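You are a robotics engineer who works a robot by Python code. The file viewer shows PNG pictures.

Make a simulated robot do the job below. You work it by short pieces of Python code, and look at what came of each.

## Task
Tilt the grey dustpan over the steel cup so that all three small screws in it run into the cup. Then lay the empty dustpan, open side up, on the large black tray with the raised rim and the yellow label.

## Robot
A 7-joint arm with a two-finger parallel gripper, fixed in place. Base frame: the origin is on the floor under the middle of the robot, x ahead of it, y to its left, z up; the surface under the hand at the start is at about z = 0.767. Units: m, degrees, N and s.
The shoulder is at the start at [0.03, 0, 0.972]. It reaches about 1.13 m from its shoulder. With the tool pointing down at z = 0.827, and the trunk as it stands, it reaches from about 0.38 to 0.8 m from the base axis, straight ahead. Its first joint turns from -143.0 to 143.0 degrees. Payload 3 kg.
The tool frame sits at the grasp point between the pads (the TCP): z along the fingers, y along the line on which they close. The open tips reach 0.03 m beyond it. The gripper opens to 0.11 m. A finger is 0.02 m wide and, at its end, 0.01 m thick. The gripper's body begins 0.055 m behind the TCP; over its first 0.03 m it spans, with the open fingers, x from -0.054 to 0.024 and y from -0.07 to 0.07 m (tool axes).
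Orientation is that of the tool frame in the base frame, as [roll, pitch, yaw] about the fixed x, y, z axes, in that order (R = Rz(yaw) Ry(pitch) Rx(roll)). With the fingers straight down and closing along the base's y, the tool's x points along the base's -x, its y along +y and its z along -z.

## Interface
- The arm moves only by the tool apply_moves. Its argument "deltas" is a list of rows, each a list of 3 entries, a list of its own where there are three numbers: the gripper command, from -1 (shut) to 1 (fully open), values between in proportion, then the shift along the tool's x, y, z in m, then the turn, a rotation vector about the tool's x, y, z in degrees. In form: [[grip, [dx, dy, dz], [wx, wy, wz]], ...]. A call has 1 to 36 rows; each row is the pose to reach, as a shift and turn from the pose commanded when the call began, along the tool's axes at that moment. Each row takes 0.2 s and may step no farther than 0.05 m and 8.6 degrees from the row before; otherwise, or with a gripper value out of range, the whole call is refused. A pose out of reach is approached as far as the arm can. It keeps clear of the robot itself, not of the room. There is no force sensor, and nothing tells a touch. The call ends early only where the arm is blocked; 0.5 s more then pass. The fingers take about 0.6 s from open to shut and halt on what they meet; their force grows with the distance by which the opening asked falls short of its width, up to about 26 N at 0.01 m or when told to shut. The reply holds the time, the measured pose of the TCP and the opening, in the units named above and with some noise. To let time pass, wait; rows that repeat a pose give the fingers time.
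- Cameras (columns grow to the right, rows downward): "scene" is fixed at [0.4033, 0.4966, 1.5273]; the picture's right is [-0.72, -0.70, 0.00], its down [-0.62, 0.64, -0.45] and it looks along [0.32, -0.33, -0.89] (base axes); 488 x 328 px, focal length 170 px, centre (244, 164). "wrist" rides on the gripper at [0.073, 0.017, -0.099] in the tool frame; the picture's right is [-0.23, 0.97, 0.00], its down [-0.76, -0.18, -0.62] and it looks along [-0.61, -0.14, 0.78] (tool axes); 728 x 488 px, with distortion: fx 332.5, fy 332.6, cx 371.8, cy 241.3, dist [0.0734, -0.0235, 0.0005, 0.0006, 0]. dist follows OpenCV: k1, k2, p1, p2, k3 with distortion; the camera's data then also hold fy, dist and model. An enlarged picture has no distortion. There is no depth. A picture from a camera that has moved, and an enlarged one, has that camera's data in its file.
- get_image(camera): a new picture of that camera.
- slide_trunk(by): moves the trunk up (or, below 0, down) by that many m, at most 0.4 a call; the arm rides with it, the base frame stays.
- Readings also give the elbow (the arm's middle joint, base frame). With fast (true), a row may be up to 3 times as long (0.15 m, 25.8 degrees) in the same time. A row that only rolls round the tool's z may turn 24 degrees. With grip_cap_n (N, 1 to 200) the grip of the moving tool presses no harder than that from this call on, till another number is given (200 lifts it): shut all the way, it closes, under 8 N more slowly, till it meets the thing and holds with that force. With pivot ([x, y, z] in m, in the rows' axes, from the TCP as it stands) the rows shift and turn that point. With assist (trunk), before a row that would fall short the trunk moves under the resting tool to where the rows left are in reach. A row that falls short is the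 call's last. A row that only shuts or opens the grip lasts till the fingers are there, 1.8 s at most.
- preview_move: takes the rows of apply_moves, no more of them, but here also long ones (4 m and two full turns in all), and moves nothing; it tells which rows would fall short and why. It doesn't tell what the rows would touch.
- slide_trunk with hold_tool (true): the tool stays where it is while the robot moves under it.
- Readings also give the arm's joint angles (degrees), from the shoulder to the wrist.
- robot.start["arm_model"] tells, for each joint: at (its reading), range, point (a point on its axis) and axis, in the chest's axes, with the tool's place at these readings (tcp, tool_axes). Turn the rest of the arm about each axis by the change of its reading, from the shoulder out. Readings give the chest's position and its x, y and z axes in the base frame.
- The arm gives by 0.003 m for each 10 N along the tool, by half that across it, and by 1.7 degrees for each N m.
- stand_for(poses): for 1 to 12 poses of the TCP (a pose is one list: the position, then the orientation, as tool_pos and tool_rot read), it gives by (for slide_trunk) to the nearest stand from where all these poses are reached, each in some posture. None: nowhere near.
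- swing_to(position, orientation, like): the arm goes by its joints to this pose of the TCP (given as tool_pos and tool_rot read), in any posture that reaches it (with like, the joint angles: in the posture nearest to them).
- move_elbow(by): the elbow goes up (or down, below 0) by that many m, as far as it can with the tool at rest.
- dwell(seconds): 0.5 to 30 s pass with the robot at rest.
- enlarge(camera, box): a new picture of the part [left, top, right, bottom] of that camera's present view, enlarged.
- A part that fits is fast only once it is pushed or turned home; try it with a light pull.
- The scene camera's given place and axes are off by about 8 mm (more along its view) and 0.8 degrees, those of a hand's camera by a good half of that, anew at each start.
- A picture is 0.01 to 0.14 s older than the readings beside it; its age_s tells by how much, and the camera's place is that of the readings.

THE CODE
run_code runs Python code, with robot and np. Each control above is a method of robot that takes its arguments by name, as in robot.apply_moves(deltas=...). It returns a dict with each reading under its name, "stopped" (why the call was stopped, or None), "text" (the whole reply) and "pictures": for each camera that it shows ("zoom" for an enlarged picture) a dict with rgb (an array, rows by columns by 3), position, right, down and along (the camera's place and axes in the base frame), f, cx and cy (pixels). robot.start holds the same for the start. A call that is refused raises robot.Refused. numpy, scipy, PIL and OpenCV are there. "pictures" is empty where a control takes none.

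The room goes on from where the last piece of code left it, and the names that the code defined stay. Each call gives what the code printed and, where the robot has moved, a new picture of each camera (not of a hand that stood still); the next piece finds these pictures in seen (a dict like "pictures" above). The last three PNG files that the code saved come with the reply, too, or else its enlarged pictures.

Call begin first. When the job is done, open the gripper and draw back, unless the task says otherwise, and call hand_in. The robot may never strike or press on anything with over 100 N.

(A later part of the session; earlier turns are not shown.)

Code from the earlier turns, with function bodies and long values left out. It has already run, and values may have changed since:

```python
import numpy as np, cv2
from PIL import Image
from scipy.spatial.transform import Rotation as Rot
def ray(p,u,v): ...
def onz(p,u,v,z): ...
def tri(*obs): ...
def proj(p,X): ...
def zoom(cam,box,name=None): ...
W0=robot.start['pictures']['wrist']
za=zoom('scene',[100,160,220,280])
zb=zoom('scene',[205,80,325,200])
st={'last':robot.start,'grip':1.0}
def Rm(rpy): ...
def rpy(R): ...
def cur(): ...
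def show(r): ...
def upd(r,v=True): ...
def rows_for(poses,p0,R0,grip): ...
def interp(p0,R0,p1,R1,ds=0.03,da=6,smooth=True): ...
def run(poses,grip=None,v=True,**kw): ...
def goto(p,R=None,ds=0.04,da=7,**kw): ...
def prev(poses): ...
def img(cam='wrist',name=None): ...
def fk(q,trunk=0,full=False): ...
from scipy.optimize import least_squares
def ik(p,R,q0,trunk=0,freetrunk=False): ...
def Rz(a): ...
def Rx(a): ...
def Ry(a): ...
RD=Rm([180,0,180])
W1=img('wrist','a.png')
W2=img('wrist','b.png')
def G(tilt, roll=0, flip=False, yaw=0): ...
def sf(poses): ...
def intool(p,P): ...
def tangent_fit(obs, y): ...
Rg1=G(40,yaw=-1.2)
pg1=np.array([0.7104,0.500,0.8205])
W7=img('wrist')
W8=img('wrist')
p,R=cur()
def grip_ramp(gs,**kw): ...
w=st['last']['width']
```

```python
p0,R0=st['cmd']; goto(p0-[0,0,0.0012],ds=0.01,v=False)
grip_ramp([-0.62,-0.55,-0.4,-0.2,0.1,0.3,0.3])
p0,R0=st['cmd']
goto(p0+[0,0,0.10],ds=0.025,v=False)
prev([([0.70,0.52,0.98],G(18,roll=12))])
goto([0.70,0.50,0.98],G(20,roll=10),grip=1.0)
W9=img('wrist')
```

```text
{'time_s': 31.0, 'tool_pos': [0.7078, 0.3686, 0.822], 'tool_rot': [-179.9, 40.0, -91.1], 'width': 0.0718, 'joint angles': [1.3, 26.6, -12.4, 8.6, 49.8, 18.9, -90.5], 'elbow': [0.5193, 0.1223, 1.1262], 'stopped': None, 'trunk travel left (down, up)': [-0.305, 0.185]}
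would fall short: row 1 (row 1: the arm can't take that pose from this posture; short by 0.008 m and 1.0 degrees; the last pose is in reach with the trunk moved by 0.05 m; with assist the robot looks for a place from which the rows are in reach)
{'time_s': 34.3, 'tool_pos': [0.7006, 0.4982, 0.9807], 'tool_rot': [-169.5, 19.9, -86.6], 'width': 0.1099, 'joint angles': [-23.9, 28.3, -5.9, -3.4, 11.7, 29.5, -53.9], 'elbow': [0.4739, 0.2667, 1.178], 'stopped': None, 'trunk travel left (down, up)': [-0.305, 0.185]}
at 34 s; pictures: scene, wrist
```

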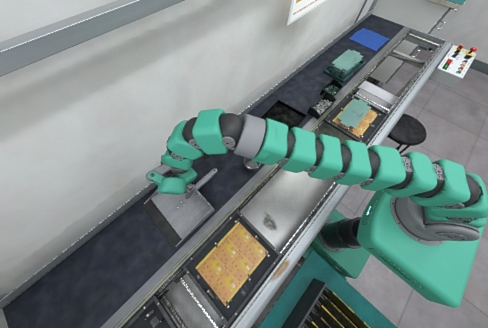

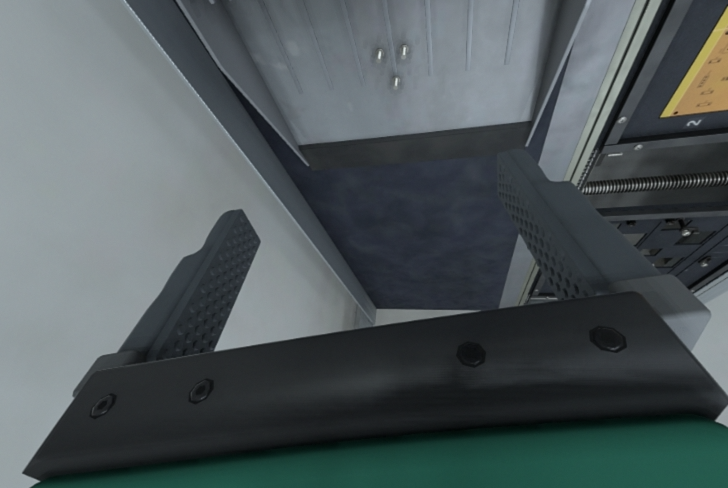

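```python
Z9=zoom('wrist',[280,10,560,190],'a.png'); Z9b=zoom('wrist',[470,80,590,170],'b.png')
goto([0.66,0.36,0.97],G(15,roll=0)); W10=img('wrist'); Z10=zoom('wrist',[150,0,550,270],'c.png')
```

```text
{'time_s': 35.9, 'tool_pos': [0.6588, 0.3603, 0.9712], 'tool_rot': [179.8, 15.1, -90.1], 'width': 0.1099, 'joint angles': [-13.4, 20.2, -7.9, 9.1, 21.7, 25.2, -66.6], 'elbow': [0.4568, 0.1906, 1.2776], 'stopped': None, 'trunk travel left (down, up)': [-0.305, 0.185]}
at 36 s; pictures: scene, wrist, a.png, b.png, c.png
```

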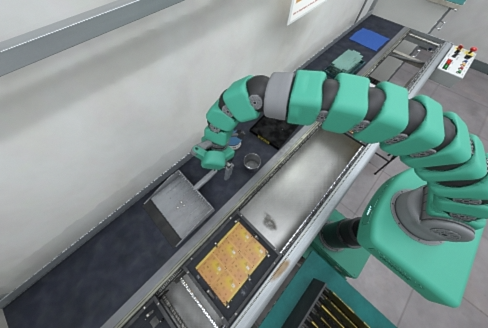

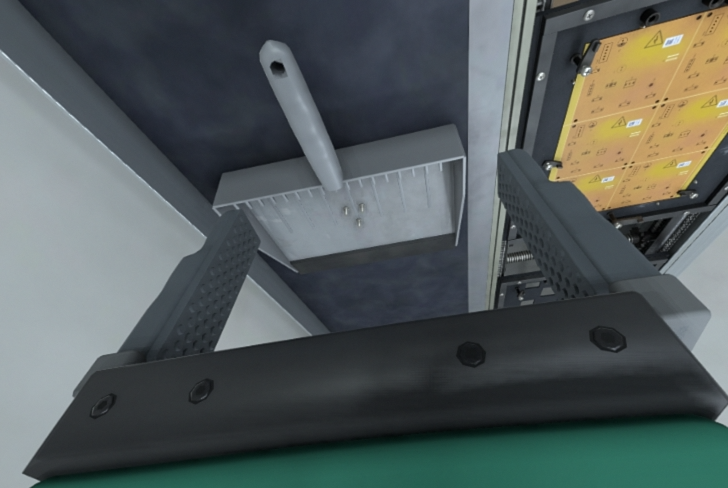

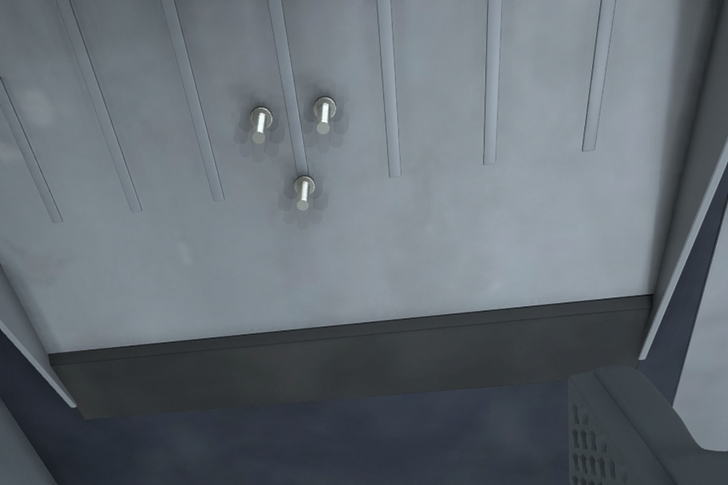

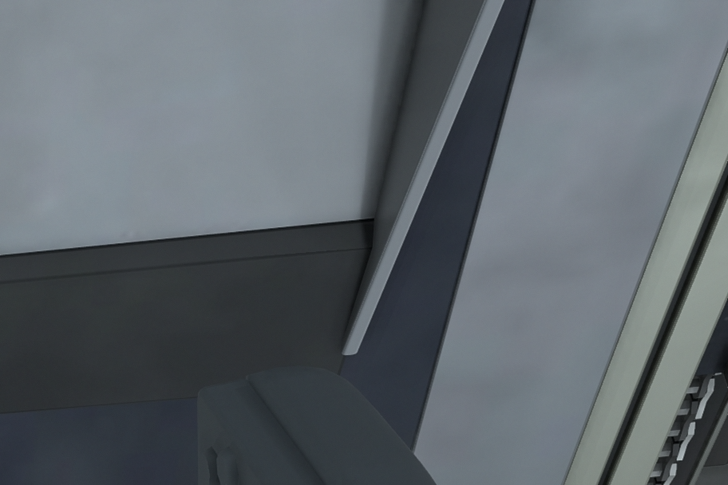

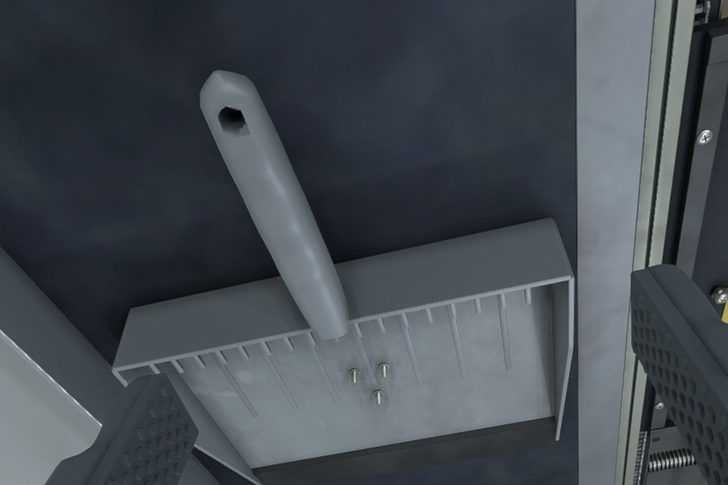

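```python
print('wall end near',tri((Z9b,350,354),(Z10,558,440)))
print('lip start near',tri((Z9b,374,219),(Z10,555,417)))
print('lip start far',tri((Z9,48,354),(Z10,251,469)))
print('screws',tri((Z9,325,107),(Z10,384,366)),tri((Z9,261,117),(Z10,354,372)),tri((Z9,304,186),(Z10,378,394)))
print('lip corner far',onz(Z9,85,419,0.768), 'lip edge',onz(Z9,560,377,0.768),onz(Z9b,190,398,0.768))
print('wall end far',onz(Z9,75,407,0.774),'near',onz(Z9b,350,354,0.774))
print('hole',onz(Z10,232,119,0.8275),'root',onz(Z10,333,336,0.8205))
print('back top',onz(Z10,113,370,0.817),onz(Z10,573,277,0.817),'bot',onz(Z10,131,308,0.767),onz(Z10,553,218,0.767))
obs=[(Z10,(205,115),(305,315)),(Z10,(257,90),(342,290))]
for y in (0.37,0.43,0.46):
    L=[]
    for p,a,b in obs:
        o,d1=ray(p,*a);_,d2=ray(p,*b);n=np.cross(d1,d2)
        z=0.8209-(y+0.131-0.49)*0.074
        L.append(o[0]-(n[1]*(y-o[1])+n[2]*(z-o[2]))/n[0])
    print(y,z,L,np.mean(L))
```

```text
wall end near (array([0.5914, 0.6807, 0.7682]), [0.0001, 0.0001])
lip start near (array([0.5937, 0.6438, 0.7722]), [0.0001, 0.0001])
lip start far (array([0.8353, 0.6435, 0.7698]), [0.0002, 0.0002])
screws (array([0.703 , 0.5562, 0.77  ]), [0.0001, 0.0001]) (array([0.7235, 0.5558, 0.7704]), [0.0001, 0.0001]) (array([0.7136, 0.5811, 0.7714]), [0.0001, 0.0001])
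lip corner far [0.8357 0.6869 0.768 ] lip edge [0.6224 0.6867 0.768 ] [0.6204 0.6891 0.768 ]
wall end far [0.8338 0.6723 0.774 ] near [0.5932 0.6746 0.774 ]
hole [0.7104 0.3579 0.8275] root [0.7111 0.4741 0.8205]
back top [0.8316 0.4689 0.817 ] [0.5902 0.4719 0.817 ] bot [0.8329 0.4699 0.767 ] [0.5896 0.4736 0.767 ]
0.37 0.820086 [np.float64(0.7212037430739616), np.float64(0.6996649195796744)] 0.710434331326818
0.43 0.815646 [np.float64(0.721905055543643), np.float64(0.6995490085160451)] 0.710727032029844
0.46 0.813426 [np.float64(0.7222557117784838), np.float64(0.6994910529842305)] 0.7108733823813571
at 36 s; pictures: none, as the robot has not moved
```

```python
goto([0.60,0.10,1.02],RD,v=False)
goto([0.56,-0.10,1.02],Rz(10)@RD); T1=img('wrist','a.png')
goto([0.66,-0.18,1.02],G(0)); T2=img('wrist','b.png')
goto([0.60,-0.10,1.0],Rz(100)@RD@Rx(-15)); T3=img('wrist')
```

```text
{'time_s': 42.1, 'tool_pos': [0.5586, -0.0996, 1.0216], 'tool_rot': [179.8, 0.1, -170.0], 'width': 0.1099, 'joint angles': [12.4, 10.0, -1.5, 21.7, 3.3, 21.2, -22.4], 'elbow': [0.3639, -0.0597, 1.3965], 'stopped': None, 'trunk travel left (down, up)': [-0.305, 0.185]}
{'time_s': 46.0, 'tool_pos': [0.6602, -0.1812, 1.0221], 'tool_rot': [179.7, 0.1, -90.2], 'width': 0.1099, 'joint angles': [6.2, 16.7, 7.0, 11.5, -9.0, 27.8, -105.8], 'elbow': [0.439, -0.118, 1.3423], 'stopped': None, 'trunk travel left (down, up)': [-0.305, 0.185]}
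{'time_s': 47.2, 'tool_pos': [0.5994, -0.1016, 1.0024], 'tool_rot': [165.2, -0.2, -80.2], 'width': 0.1099, 'joint angles': [3.4, 15.8, 3.3, 14.0, -9.0, 30.2, -106.6], 'elbow': [0.4462, -0.0567, 1.3443], 'stopped': None, 'trunk travel left (down, up)': [-0.305, 0.185]}
at 47 s; pictures: scene, wrist, a.png, b.png
```

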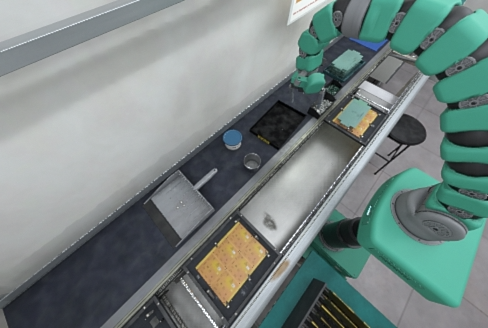

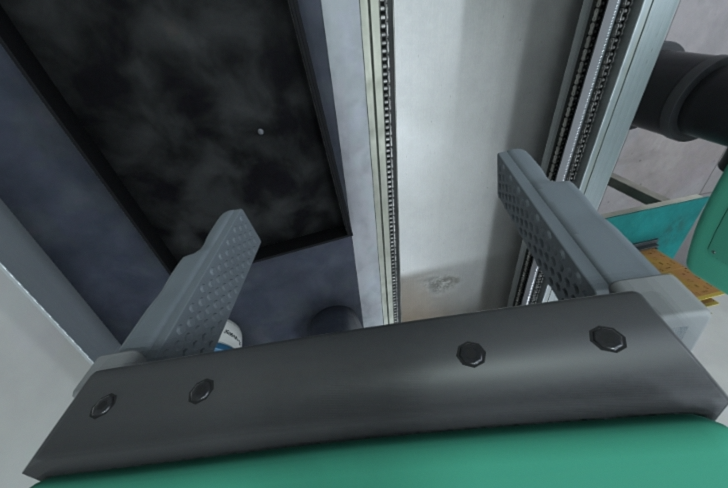

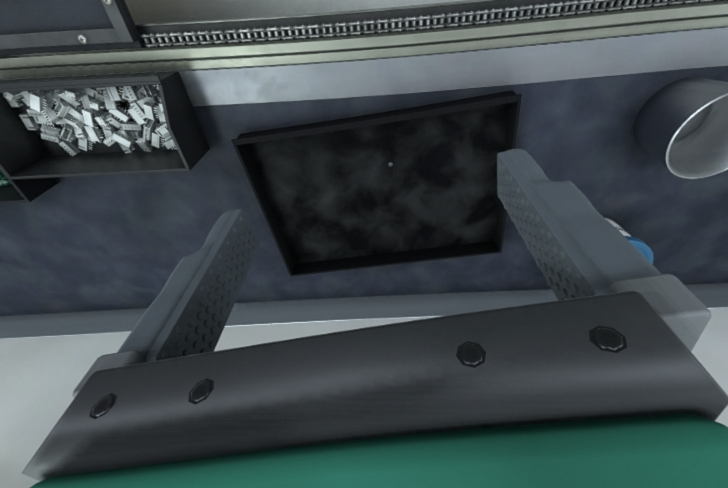

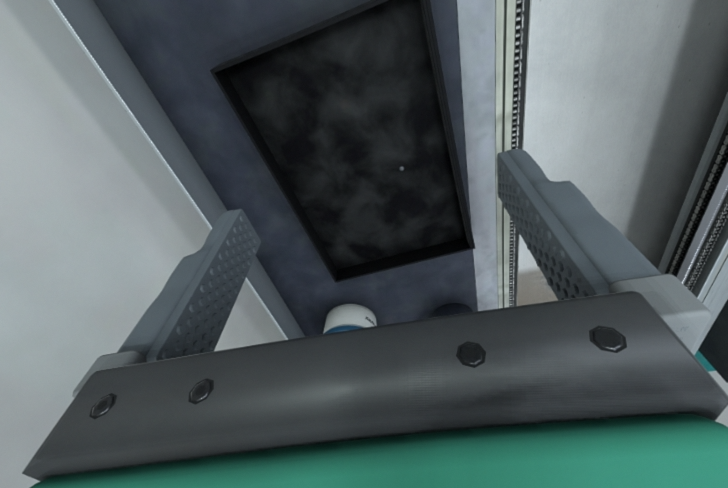

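```python
def bright(p,name,box=None,g=0.5,s=2):
    a=p['rgb']
    if box: a=a[box[1]:box[3],box[0]:box[2]]
    a=(255*(a/255.)**g).astype(np.uint8)
    Image.fromarray(cv2.resize(a,None,fx=s,fy=s,interpolation=cv2.INTER_CUBIC)).save(name)
print('far right',tri((T1,291,275),(T2,211,71),(W1,287,252),(W2,20,251)))
print('near right',tri((T1,232,140),(W1,179,91),(W0,234,128)),onz(T1,232,140,0.79),onz(W1,179,91,0.79))
print('near left',tri((T1,521,95),(T2,474,248),(T3,352,236),(W2,197,53)))
print('far left',tri((T1,501,252),(T2,336,282),(W2,262,240)))
print('dot',tri((T1,390,164),(T2,401,168),(T3,261,131)))
def liney(obs):
    A=[];b=[]
    for p,u,v in obs:
        o,d=ray(p,u,v);n=np.array([d[2],-d[0]]);n/=np.linalg.norm(n);A.append(n);b.append(n@o[[0,2]])
    x=np.linalg.lstsq(np.array(A),np.array(b),rcond=None)[0];return x,np.array(A)@x-b
print('mat edge',liney([(T1,300,98),(T2,461,100),(T3,332,100),(W2,400,52),(W10,469,100),(W7,570,55)]))
print('strip/rail',liney([(T1,300,63),(T2,496,100),(T3,365,100),(W2,400,6),(W10,506,100)]))
print('chain',liney([(T1,300,32),(T2,518,100),(T3,387,100)]))
print('bin',tri((T1,159,80),(W1,76,22)),tri((T1,189,169),(W1,136,131)))
bright(T1,'a.png',(180,20,560,300));bright(T2,'b.png',(190,0,560,300))
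```

```text
far right (array([ 0.7935, -0.22  ,  0.7943]), [0.0012, 0.0016, 0.0026, 0.0016])
near right (array([ 0.6043, -0.2367,  0.799 ]), [0.0014, 0.0023, 0.0029]) [ 0.6063 -0.2412  0.79  ] [ 0.6058 -0.2446  0.79  ]
near left (array([0.5793, 0.0389, 0.794 ]), [0.0022, 0.0008, 0.0025, 0.002])
far left (array([0.7677, 0.0559, 0.7942]), [0.0012, 0.0017, 0.0019])
dot (array([ 0.648 , -0.0813,  0.7749]), [0.0016, 0.0013, 0.0022])
mat edge (array([0.5774, 0.7683]), array([-0.0015,  0.0013,  0.0008,  0.0006, -0.0006, -0.0008]))
strip/rail (array([0.5459, 0.7707]), array([-0.0007,  0.0001,  0.0011,  0.0005, -0.001 ]))
chain (array([0.5227, 0.7624]), array([-0.    , -0.0002,  0.0002]))
bin (array([ 0.5469, -0.2772,  0.808 ]), [0.0006, 0.0006]) (array([ 0.6214, -0.2777,  0.8213]), [0.001, 0.001])
at 47 s; pictures: a.png, b.png
```

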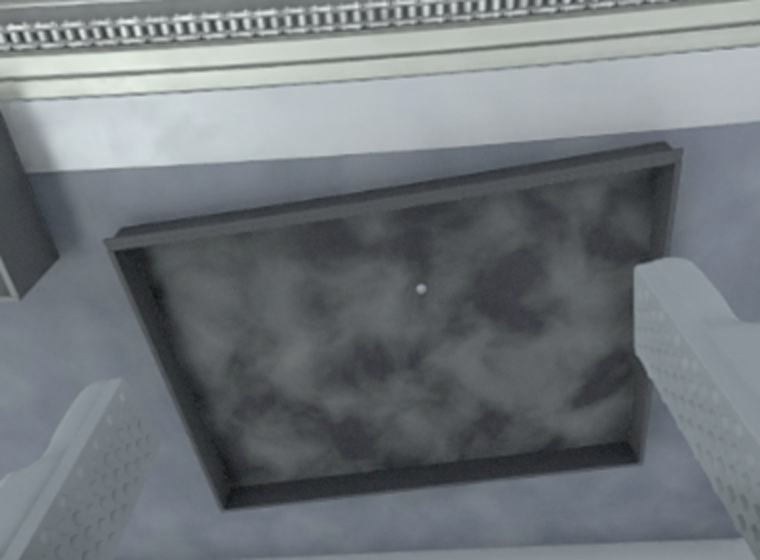

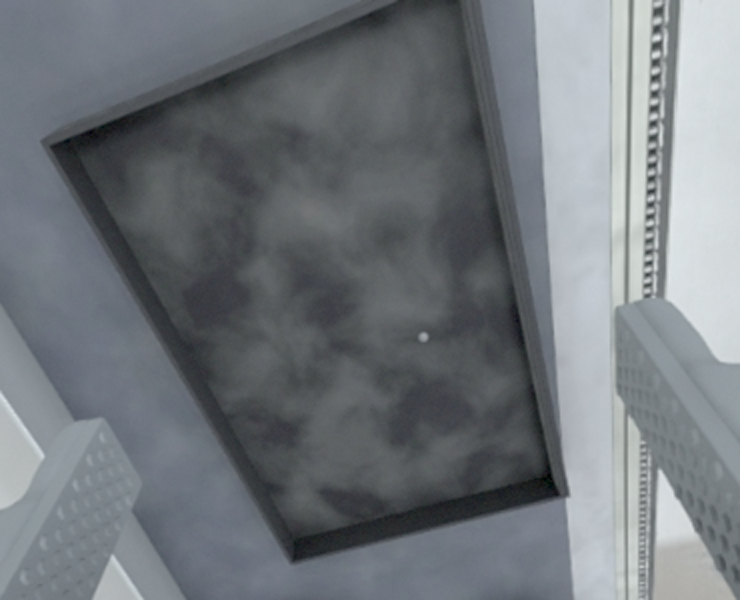

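```python
TH=25
Rg2=G(TH,yaw=-0.6); pg2=np.array([0.7107,0.436,0.8155])
RG=G(TH)  # tool orientation when the pan is level and points along +y
def panR(yaw,pitch,roll): return Rz(yaw)@Rx(-pitch)@Ry(-roll)
def pose_from(pt_world,pt_pan,Rp): return (np.array(pt_world)-Rp@np.array(pt_pan),Rp@RG)
corner=Rz(0.6)@(np.array([0.5935,0.688,0.768])-pg2); print(corner)
CUP=np.array([0.6155,0.1998,0.833])
goto([0.66,0.1,1.02],G(15),v=False)
goto([0.7105,0.39,0.95],Rg2,grip=0.1)
ps=[(pg2,Rg2),(pg2+[0,0,0.05],Rg2),(pg2+[0,-0.1,0.12],Rg2)]
for pi,ro in [(0,0),(-3,20),(-3,35),(15,30),(30,25),(45,25),(55,25)]:
    ps.append(pose_from(CUP+[0,-0.01,0.015+(0.04 if ro==0 else 0)],corner,panR(0,pi,ro))); print(pi,ro,ps[-1][0])
ps.append((np.array([0.6975,-0.21,0.9]),Rz(5.3)@RG));ps.append((np.array([0.6975,-0.21,0.84]),Rz(5.3)@RG))
prev(ps)
goto(pg2-0.06*Rg2[:,2],Rg2,ds=0.025)
W11=img('wrist');print(proj(W11,[[0.7104,0.3579,0.8275],[0.7111,0.4741,0.8205],[0.8316,0.4689,0.817],[0.5902,0.4719,0.817]]))
```

```text
[-0.1198  0.2508 -0.0475]
{'time_s': 52.1, 'tool_pos': [0.7094, 0.3891, 0.9506], 'tool_rot': [179.9, 25.1, -90.4], 'width': 0.0611, 'joint angles': [-24.7, 24.3, 2.1, 4.7, 22.5, 26.6, -71.5], 'elbow': [0.4948, 0.1906, 1.2176], 'stopped': None, 'trunk travel left (down, up)': [-0.305, 0.185]}
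0 0 [ 0.7353 -0.061   0.9355]
-3 20 [ 0.7119 -0.0651  0.9204]
-3 35 [ 0.6864 -0.0662  0.9424]
15 30 [ 0.6955 -0.0263  1.0105]
30 25 [0.704  0.0195 1.0545]
45 25 [0.704  0.0787 1.0916]
55 25 [0.704  0.1227 1.1071]
every row is in reach
{'time_s': 53.7, 'tool_pos': [0.7108, 0.4101, 0.8708], 'tool_rot': [179.7, 25.1, -90.4], 'width': 0.0611, 'joint angles': [-24.7, 26.7, 1.1, 4.5, 23.7, 24.4, -72.3], 'elbow': [0.5073, 0.2055, 1.1611], 'stopped': None, 'trunk travel left (down, up)': [-0.305, 0.185]}
[[316.6568  20.6649]
 [384.0388 209.0299]
 [199.2175 236.6201]
 [602.1782 156.5119]]
at 54 s; pictures: scene, wrist
```

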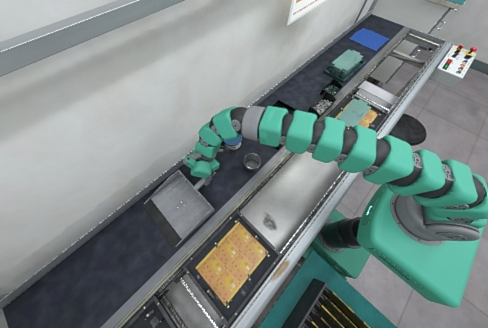

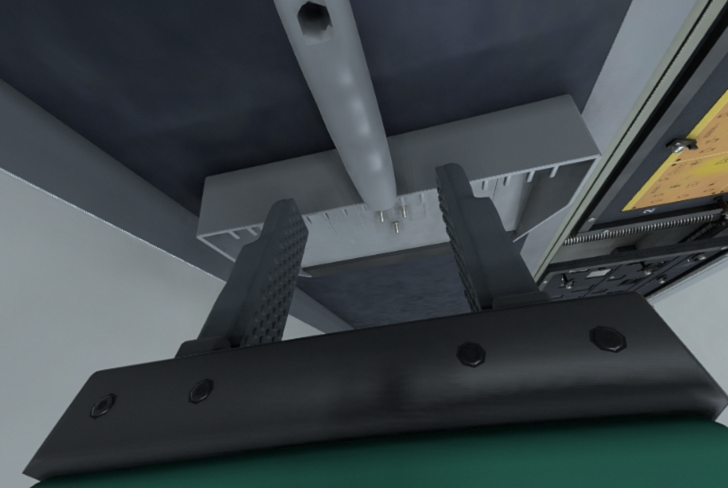

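```python
goto(pg2,Rg2,ds=0.015)
grip_ramp([-0.1,-0.3,-0.42,-0.5,-0.56,-0.62,-0.7,-0.8,-1,-1])
Pg=cur(); W12=img('wrist','a.png')
goto(pg2+[0,-0.003,0.03],Rg2,ds=0.007)
upd(robot.dwell(seconds=1.0))
W13=img('wrist'); zoom('scene',[130,130,250,260],'b.png');
```

```text
{'time_s': 55.4, 'tool_pos': [0.7115, 0.4375, 0.8162], 'tool_rot': [179.8, 25.1, -90.4], 'width': 0.0611, 'joint angles': [-25.4, 29.8, 0.3, 1.9, 23.6, 24.4, -69.8], 'elbow': [0.5078, 0.2244, 1.1037], 'stopped': None, 'trunk travel left (down, up)': [-0.305, 0.185]}
{'time_s': 58.4, 'tool_pos': [0.7111, 0.4371, 0.8165], 'tool_rot': [179.9, 24.8, -90.7], 'width': 0.0219, 'joint angles': [-25.4, 29.7, 0.2, 2.2, 23.4, 24.2, -69.7], 'elbow': [0.5082, 0.2253, 1.105], 'stopped': None, 'trunk travel left (down, up)': [-0.305, 0.185]}
{'time_s': 60.3, 'tool_pos': [0.7106, 0.4328, 0.8461], 'tool_rot': [179.9, 24.7, -90.7], 'width': 0.0219, 'joint angles': [-25.0, 28.5, 0.1, 2.7, 23.3, 24.6, -69.3], 'elbow': [0.5074, 0.2234, 1.1289], 'stopped': None, 'trunk travel left (down, up)': [-0.305, 0.185]}
{'time_s': 61.3, 'tool_pos': [0.7106, 0.4329, 0.8461], 'tool_rot': [179.9, 24.7, -90.7], 'width': 0.0219, 'joint angles': [-25.0, 28.5, 0.1, 2.7, 23.3, 24.6, -69.3], 'elbow': [0.5074, 0.2234, 1.1289], 'stopped': None, 'trunk travel left (down, up)': [-0.305, 0.185]}
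at 61 s; pictures: scene, wrist, a.png, b.png
```

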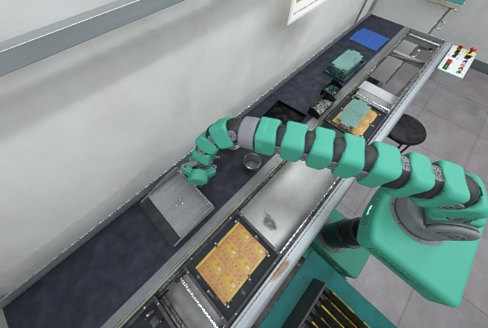

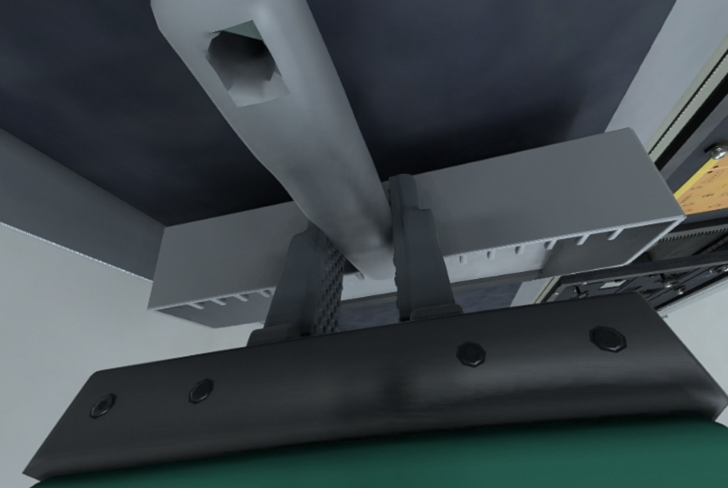

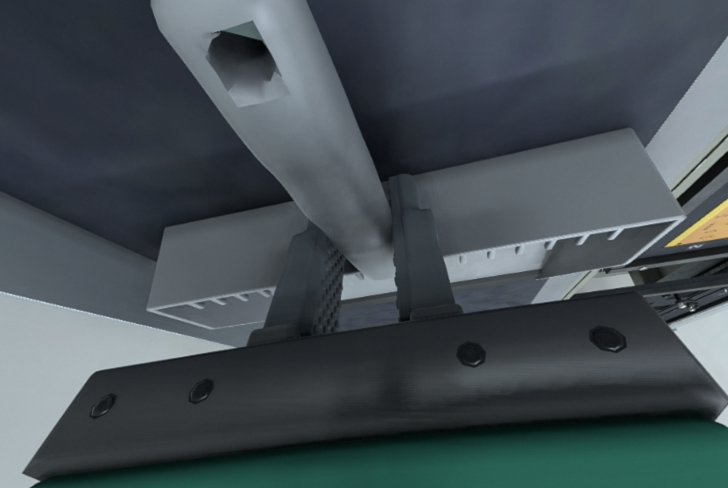

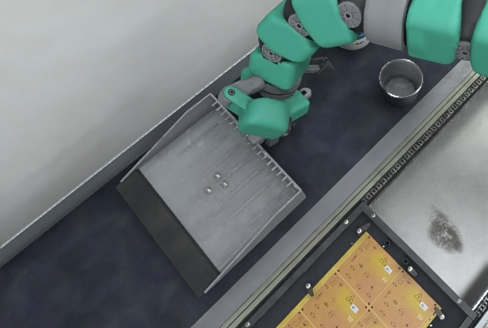

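```python
print('wall line',liney([(W2,100,308),(W10,100,142),(W9,250,145),(T2,150,150),(W7,100,188)]))
goto([0.71,0.42,0.94],panR(0,-3,0)@RG,ds=0.015,da=2,v=False)
goto([0.71,-0.062,0.94],panR(0,-3,0)@RG,ds=0.025,da=2)
zoom('scene',[200,80,320,200],'a.png');
```

```text
wall line (array([0.8565, 0.8262]), array([-0.0011,  0.0012, -0.0081,  0.0072,  0.0008]))
{'time_s': 69.7, 'tool_pos': [0.7105, -0.0637, 0.9406], 'tool_rot': [179.9, 27.9, -90.1], 'width': 0.0219, 'joint angles': [-6.5, 22.1, 15.9, 7.1, 13.5, 30.9, -112.5], 'elbow': [0.4906, -0.1175, 1.2389], 'stopped': None, 'trunk travel left (down, up)': [-0.305, 0.185]}
at 70 s; pictures: scene, wrist, a.png
```

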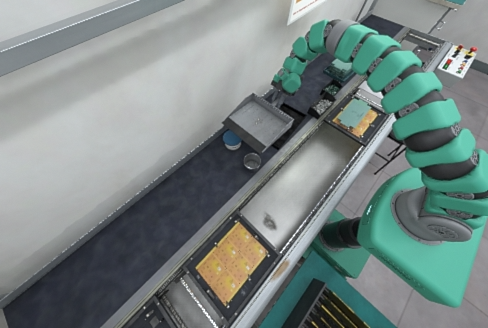

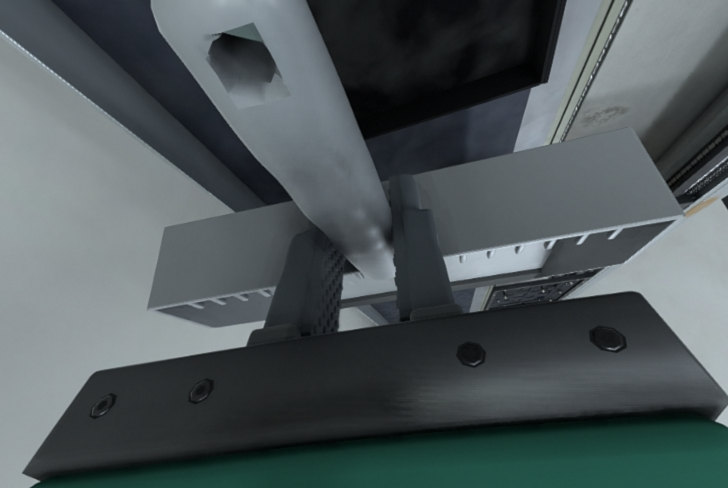

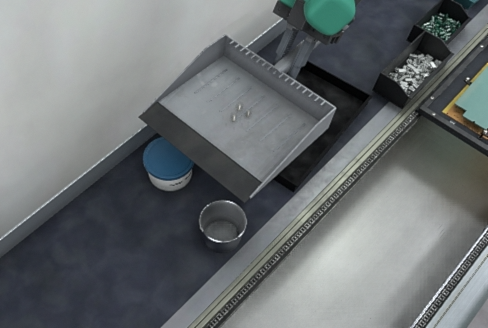

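```python
# refine the scene camera from points measured with the wrist camera
cal=[(za,(330,83),(0.7099,0.4867,0.8275)),(za,(228,80),(0.833,0.597,0.8179)),(za,(326,199),(0.5917,0.603,0.817)),(za,(205,311),(0.5955,0.806,0.774)),
(zb,(281,56),(0.7935,-0.22,0.7935)),(zb,(202,138),(0.768,0.056,0.7935)),(zb,(281,188),(0.5793,0.039,0.7935)),(zb,(356,96),(0.605,-0.239,0.7935)),(zb,(209,221),tuple(CUP)),(zb,(291,135),(0.65,-0.082,0.772))]
def adj(p,x):
    q=dict(p);Q=Rot.from_rotvec(x[3:]).as_matrix();q['position']=np.array(p['position'])+x[:3]
    for k in('right','down','along'): q[k]=Q@np.array(p[k])
    return q
s=least_squares(lambda x:np.r_[np.concatenate([proj(adj(p,x),X)[0]-uv for p,uv,X in cal]),x[:3]/0.01,x[3:]/0.015],np.zeros(6));XS=s.x;print(XS,s.fun.round(1))
def tilt_to(pitch,roll,cw,n,yaw=0):
    a=st['tilt'];b=np.r_[pitch,roll,cw,yaw];ps=[]
    for i in range(1,n+1):
        t=i/n;t=3*t*t-2*t**3;v=a+(b-a)*t
        ps.append(pose_from(v[2:5],corner,panR(v[5],v[0],v[1])))
    st['tilt']=b
    return run(ps)
def look(name='a.png',box=(215,105,295,180)):
    z=adj(zoom('scene',list(box),name),XS);p,R=cur();c=p+R@RG.T@corner
    print('corner',c,'px',proj(z,c)[0],'cup px',proj(z,CUP)[0]);return z
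p,R=st['cmd'];st['tilt']=np.r_[-3,0,p+R@RG.T@corner,0]
tilt_to(-5,22,CUP+[0,-0.01,0.025],20)
look();
```

```text
[-0.0027  0.0012  0.0063 -0.001   0.0168 -0.0068] [ 0.3 -0.1 -0.1  1.  -6.2 -1.9  3.6  1.3 -1.3  0.2  0.3 -2.3  1.5 -0.5
  0.4  2.   2.4 -0.4 -0.7  0.9 -0.3  0.1  0.6 -0.1  1.1 -0.5]
{'time_s': 74.0, 'tool_pos': [0.7088, -0.0675, 0.9251], 'tool_rot': [-155.1, 28.2, -79.6], 'width': 0.0219, 'joint angles': [-7.0, 17.5, 22.1, 15.4, 14.0, 18.7, -132.9], 'elbow': [0.4344, -0.1556, 1.2537], 'stopped': None, 'trunk travel left (down, up)': [-0.305, 0.185]}
corner [0.6148 0.1901 0.8594] px [243.9126 226.3324] cup px [235.5336 243.6794]
at 74 s; pictures: scene, wrist, a.png
```

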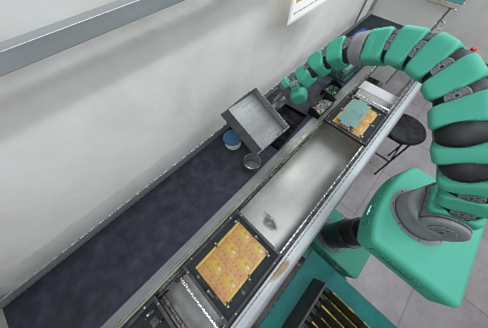

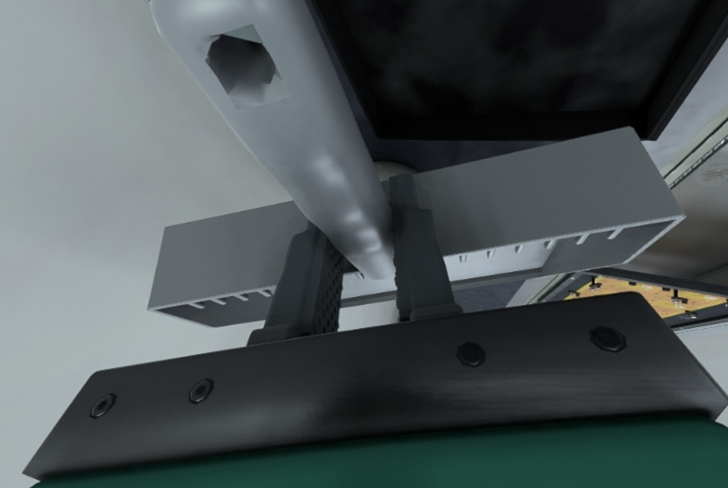

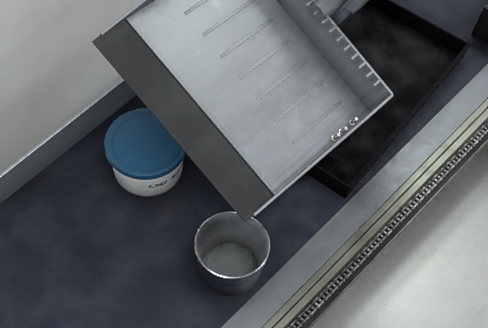

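```python
zoom('scene',[258,124,286,144],'b.png')
tilt_to(4,22,CUP+[0.001,-0.012,0.012],10)
tilt_to(11,22,CUP+[0.001,-0.012,0.007],12)
look('a.png',(232,118,292,178));
```

```text
{'time_s': 76.3, 'tool_pos': [0.709, -0.0563, 0.9518], 'tool_rot': [-156.5, 19.0, -80.5], 'width': 0.0219, 'joint angles': [-3.6, 15.7, 16.3, 17.4, 8.7, 15.9, -124.4], 'elbow': [0.4286, -0.1296, 1.2945], 'stopped': None, 'trunk travel left (down, up)': [-0.305, 0.185]}
{'time_s': 79.0, 'tool_pos': [0.7097, -0.0427, 0.9752], 'tool_rot': [-157.8, 12.4, -80.7], 'width': 0.0219, 'joint angles': [-1.5, 14.7, 11.0, 18.2, 6.2, 15.1, -117.1], 'elbow': [0.4295, -0.0908, 1.3218], 'stopped': None, 'trunk travel left (down, up)': [-0.305, 0.185]}
corner [0.6167 0.187  0.8407] px [204.825  218.8881] cup px [195.1421 233.5993]
at 79 s; pictures: scene, wrist, b.png, a.png
```

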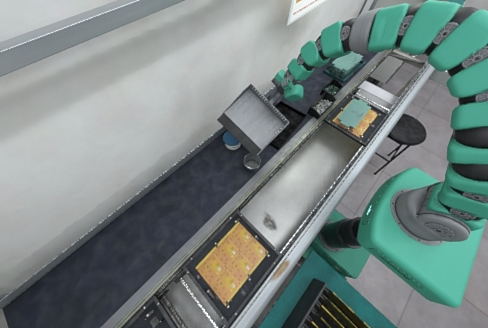

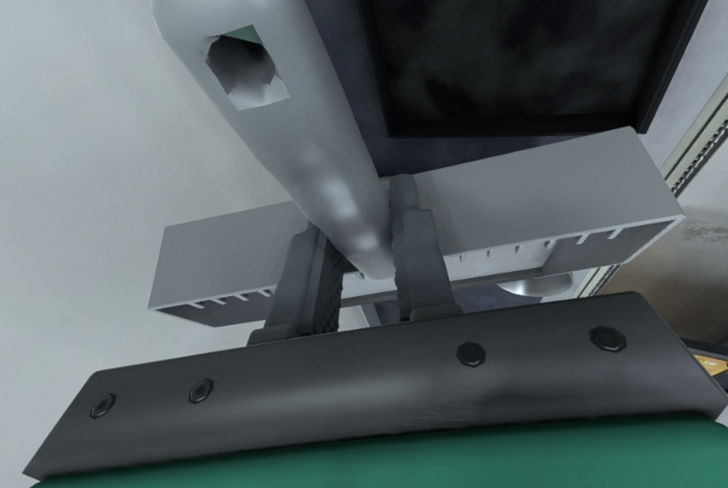

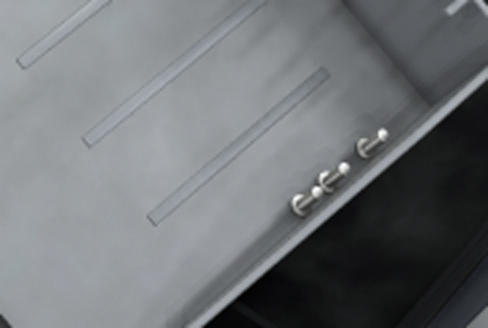

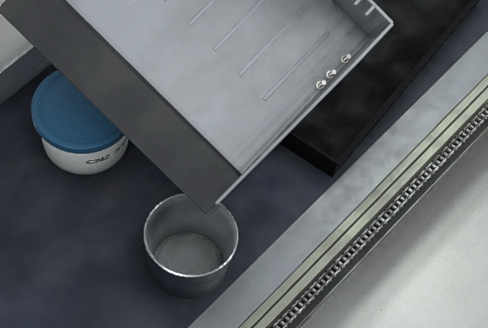

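```python
Zw=zoom('wrist',[470,240,620,320]);Zs=adj(zoom('scene',[240,145,270,175]),XS)
p,R=cur();c=p+R@RG.T@corner
ring=np.array([CUP+0.039*np.array([np.cos(a),np.sin(a),0]) for a in np.linspace(0,2*np.pi,40)])
we=p+R@RG.T@(Rz(0.6)@(np.array([0.5925,0.677,0.772])-pg2))
for z,n in((Zw,'a.png'),(Zs,'b.png')):
    a=z['rgb'].copy()
    for u,v in proj(z,ring): cv2.circle(a,(int(u),int(v)),1,(255,0,0),-1)
    for X in (c,we):
        u,v=proj(z,X)[0];cv2.circle(a,(int(u),int(v)),2,(0,255,0),-1);print(u,v)
    Image.fromarray(a).save(n)
```

```text
288.6014089891954 242.89307446437448
310.65078111178457 243.040532087036
242.1500281230488 142.4762224329395
263.30772907849115 124.58363369062134
at 79 s; pictures: a.png, b.png
```

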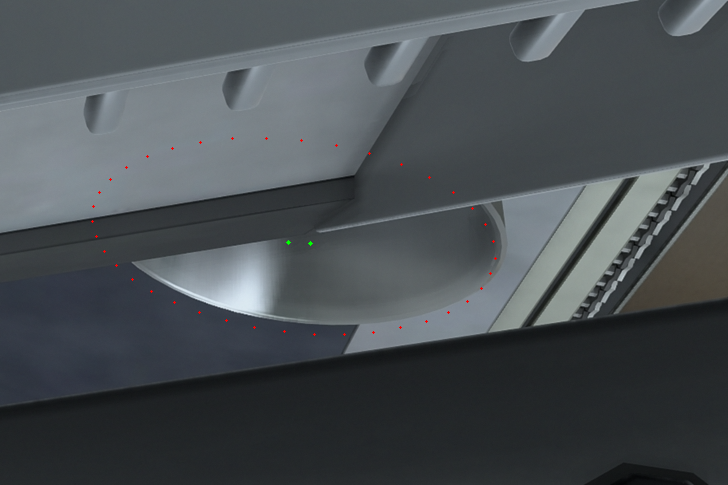

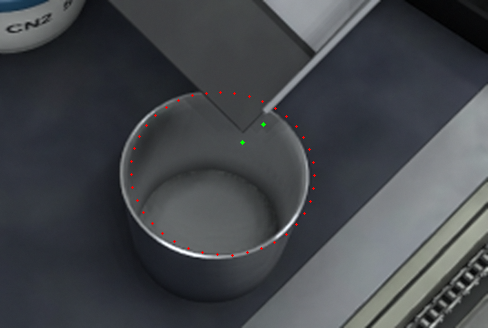

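```python
tilt_to(12,21,CUP+[0.001,-0.008,0.004],5)
tilt_to(18,21,CUP+[0.001,-0.008,0.002],15)
upd(robot.dwell(seconds=1.0),False)
look('a.png',(232,118,292,178));
```

```text
{'time_s': 80.5, 'tool_pos': [0.7117, -0.0374, 0.9752], 'tool_rot': [-159.0, 11.6, -80.9], 'width': 0.0219, 'joint angles': [-1.4, 14.9, 10.0, 17.9, 6.1, 15.6, -115.3], 'elbow': [0.4336, -0.0849, 1.3262], 'stopped': None, 'trunk travel left (down, up)': [-0.305, 0.185]}
{'time_s': 83.6, 'tool_pos': [0.7107, -0.0199, 0.9943], 'tool_rot': [-159.9, 5.7, -81.2], 'width': 0.0219, 'joint angles': [-0.1, 14.2, 5.2, 18.2, 4.5, 15.5, -108.6], 'elbow': [0.4327, -0.0493, 1.3455], 'stopped': None, 'trunk travel left (down, up)': [-0.305, 0.185]}
corner [0.6163 0.1925 0.8346] px [200.3687 226.6758] cup px [195.1421 233.5993]
at 85 s; pictures: scene, wrist, a.png
```

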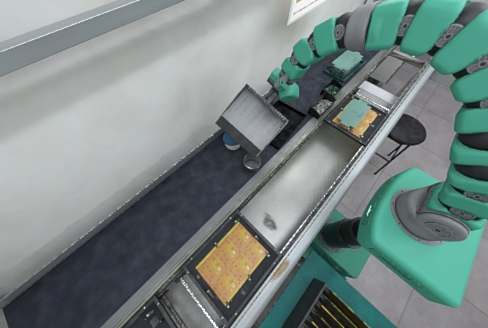

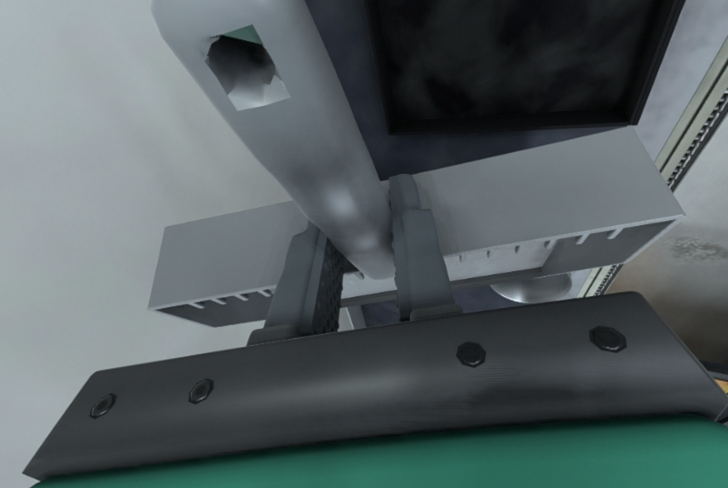

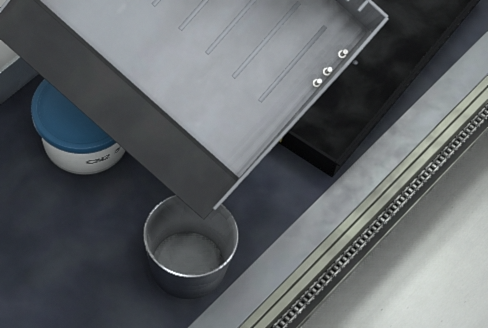

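```python
fr=[]
for pi in (20,22,24,26):
    tilt_to(pi,19,CUP+[0.001,-0.008,0.000],5); upd(robot.dwell(seconds=1.0),False)
    fr.append(zoom('scene',[232,118,292,178])['rgb'])
Image.fromarray(np.vstack([np.hstack(fr[:2]),np.hstack(fr[2:])])).save('a.png')
```

```text
{'time_s': 86.1, 'tool_pos': [0.713, -0.014, 0.9997], 'tool_rot': [-162.0, 3.7, -81.9], 'width': 0.0219, 'joint angles': [0.5, 14.5, 3.1, 17.4, 4.0, 16.7, -104.9], 'elbow': [0.4378, -0.035, 1.3476], 'stopped': None, 'trunk travel left (down, up)': [-0.305, 0.185]}
{'time_s': 88.3, 'tool_pos': [0.7122, -0.0109, 1.0068], 'tool_rot': [-162.3, 2.1, -82.0], 'width': 0.0219, 'joint angles': [0.8, 14.3, 1.8, 17.4, 3.5, 16.9, -103.2], 'elbow': [0.4305, -0.0229, 1.3482], 'stopped': None, 'trunk travel left (down, up)': [-0.305, 0.185]}
{'time_s': 90.8, 'tool_pos': [0.7128, -0.0038, 1.0124], 'tool_rot': [-162.6, 0.0, -82.0], 'width': 0.0219, 'joint angles': [1.0, 14.2, 0.3, 17.3, 3.0, 17.1, -101.0], 'elbow': [0.4348, -0.0071, 1.3561], 'stopped': None, 'trunk travel left (down, up)': [-0.305, 0.185]}
{'time_s': 93.3, 'tool_pos': [0.7141, 0.0044, 1.0191], 'tool_rot': [-162.9, -2.1, -82.0], 'width': 0.0219, 'joint angles': [1.3, 14.1, -1.2, 17.0, 2.4, 17.5, -98.9], 'elbow': [0.4283, 0.0044, 1.357], 'stopped': None, 'trunk travel left (down, up)': [-0.305, 0.185]}
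at 94 s; pictures: scene, wrist, a.png
```

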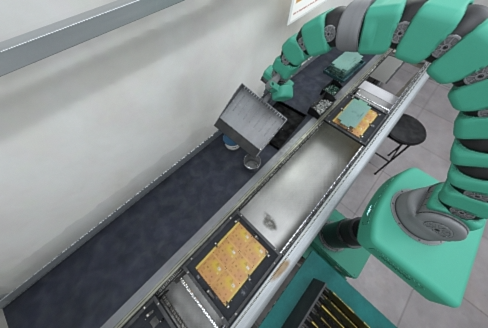

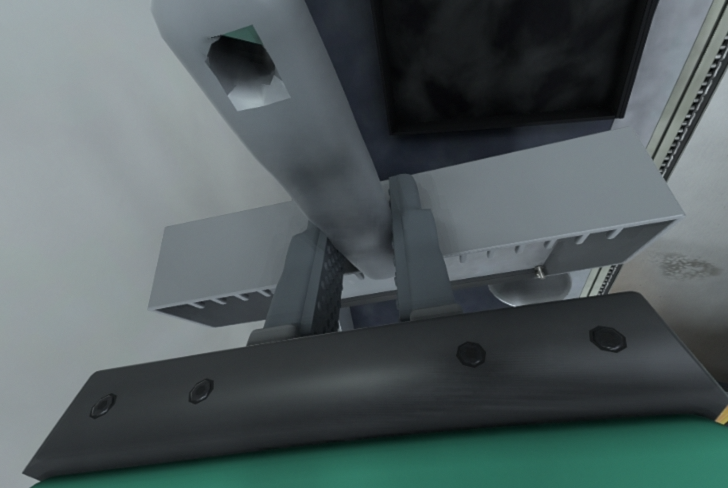

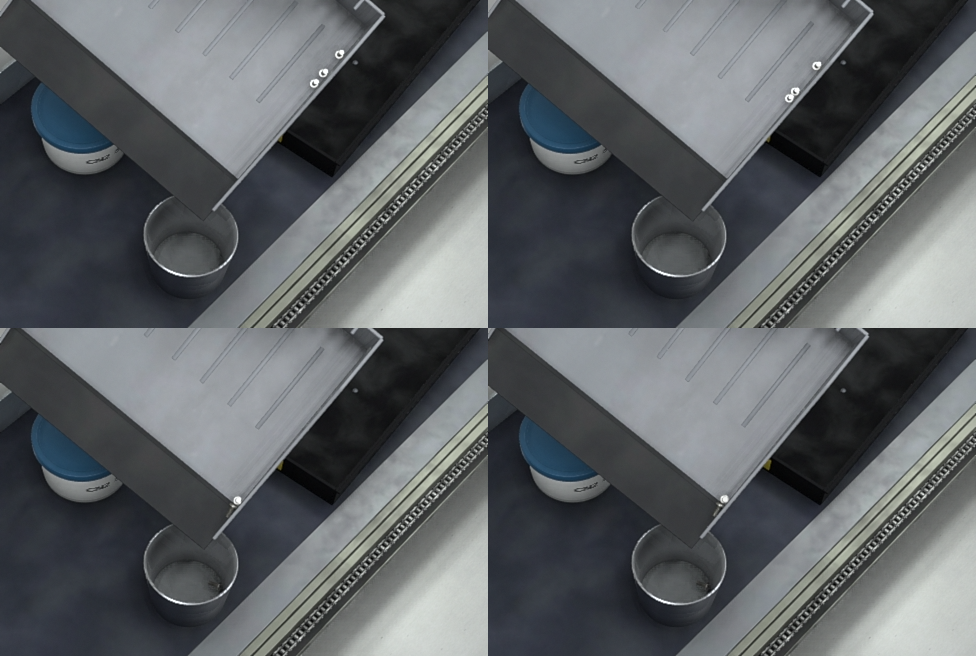

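```python
Zw=zoom('wrist',[490,245,590,312],'a.png');Zs=zoom('scene',[240,143,272,173]);bright(Zs,'b.png',g=0.6)
```

```text
at 94 s; pictures: a.png, b.png
```

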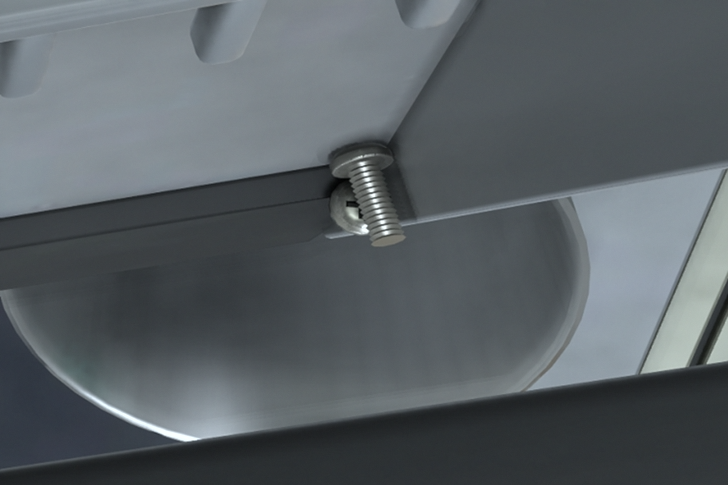

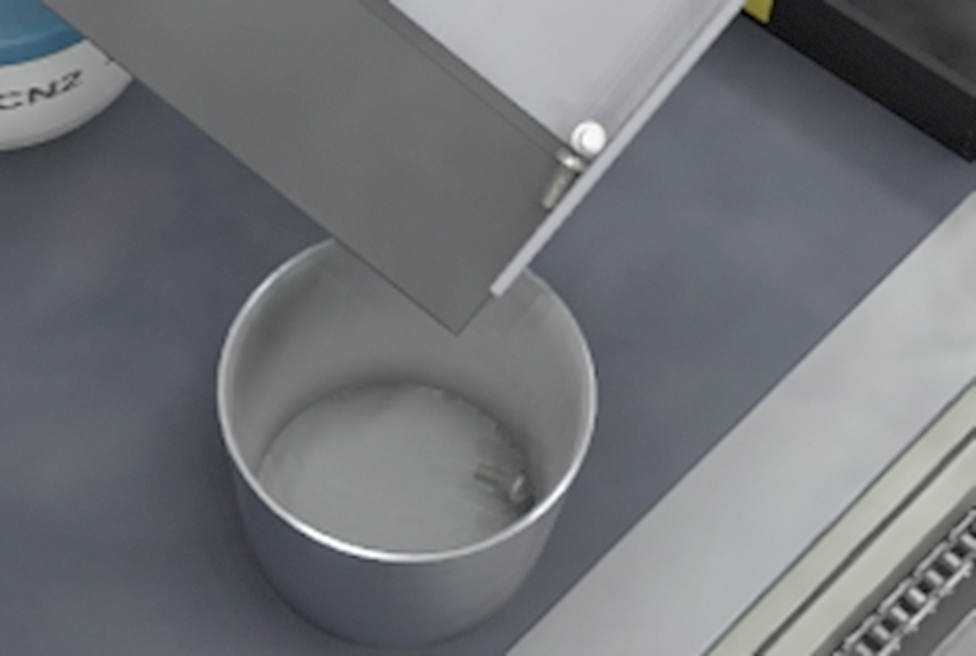

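```python
fr=[]
for pi,ro in ((30,16),(34,14),(38,13),(42,13)):
    tilt_to(pi,ro,CUP+[0.000,-0.004,0.001],9); upd(robot.dwell(seconds=1.0),False)
    z=zoom('scene',[240,143,272,173]);fr.append((255*(z['rgb']/255.)**0.7).astype(np.uint8))
Image.fromarray(np.vstack([np.hstack(fr[:2]),np.hstack(fr[2:])])).save('a.png')
```

```text
{'time_s': 96.3, 'tool_pos': [0.7169, 0.0179, 1.0289], 'tool_rot': [-166.0, -5.7, -83.2], 'width': 0.0219, 'joint angles': [2.0, 14.8, -4.2, 15.2, 1.2, 20.1, -93.2], 'elbow': [0.437, 0.0261, 1.357], 'stopped': None, 'trunk travel left (down, up)': [-0.305, 0.185]}
{'time_s': 99.5, 'tool_pos': [0.7213, 0.0314, 1.0375], 'tool_rot': [-168.3, -9.7, -83.7], 'width': 0.0219, 'joint angles': [2.7, 15.4, -6.7, 13.5, -0.6, 22.5, -89.0], 'elbow': [0.4424, 0.0479, 1.3524], 'stopped': None, 'trunk travel left (down, up)': [-0.305, 0.185]}
{'time_s': 102.5, 'tool_pos': [0.7195, 0.0429, 1.0472], 'tool_rot': [-169.5, -13.5, -84.4], 'width': 0.0219, 'joint angles': [3.1, 15.8, -8.8, 12.3, -2.4, 24.2, -85.2], 'elbow': [0.4431, 0.0695, 1.3497], 'stopped': None, 'trunk travel left (down, up)': [-0.305, 0.185]}
{'time_s': 105.6, 'tool_pos': [0.723, 0.0597, 1.0583], 'tool_rot': [-170.0, -17.1, -84.6], 'width': 0.0219, 'joint angles': [3.3, 16.3, -10.7, 10.9, -4.4, 26.0, -82.3], 'elbow': [0.444, 0.0897, 1.3432], 'stopped': None, 'trunk travel left (down, up)': [-0.305, 0.185]}
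at 107 s; pictures: scene, wrist, a.png
```

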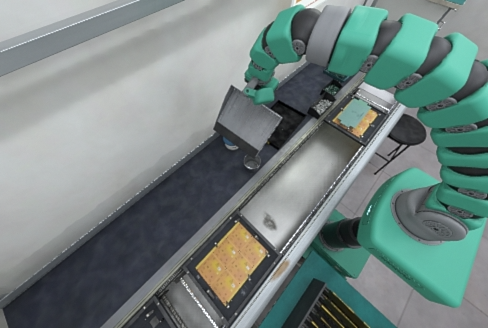

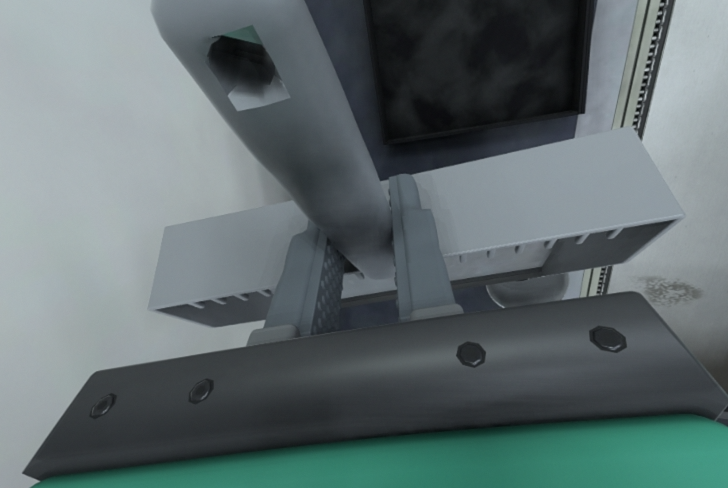

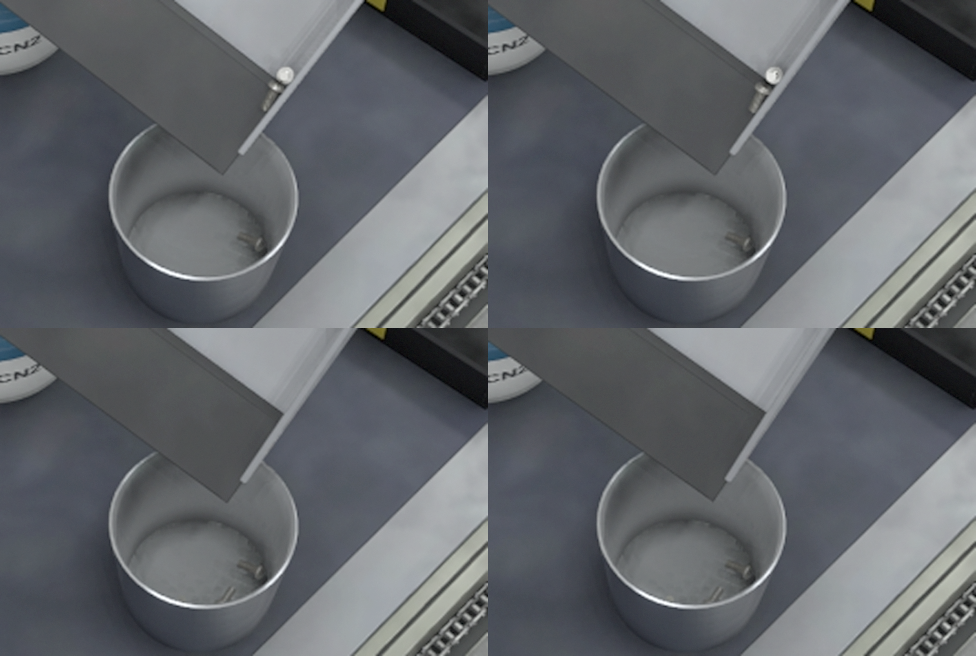

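```python
tilt_to(40,13,CUP+[0.0,-0.004,0.04],6)
Rpl=Rz(5.3)@RG; ppl=np.array([0.6976,-0.2105,0.8425])
goto([0.70,-0.12,0.99],Rz(3)@RG,ds=0.025,da=4,v=False)
goto(ppl+[0,0,0.05],Rpl,ds=0.02,da=4)
zoom('scene',[225,85,325,180],'a.png');z=zoom('scene',[238,147,268,175]);bright(z,'b.png',g=0.6)
```

```text
{'time_s': 108.0, 'tool_pos': [0.7214, 0.0505, 1.0899], 'tool_rot': [-169.6, -15.7, -84.3], 'width': 0.0219, 'joint angles': [3.3, 15.8, -9.5, 10.1, -3.8, 27.2, -84.9], 'elbow': [0.4388, 0.0745, 1.3638], 'stopped': None, 'trunk travel left (down, up)': [-0.305, 0.185]}
{'time_s': 114.1, 'tool_pos': [0.6962, -0.211, 0.8931], 'tool_rot': [-179.9, 24.8, -84.6], 'width': 0.0219, 'joint angles': [12.8, 26.6, 9.3, 2.7, 17.1, 34.4, -124.3], 'elbow': [0.4967, -0.2116, 1.1784], 'stopped': None, 'trunk travel left (down, up)': [-0.305, 0.185]}
at 114 s; pictures: scene, wrist, a.png, b.png
```

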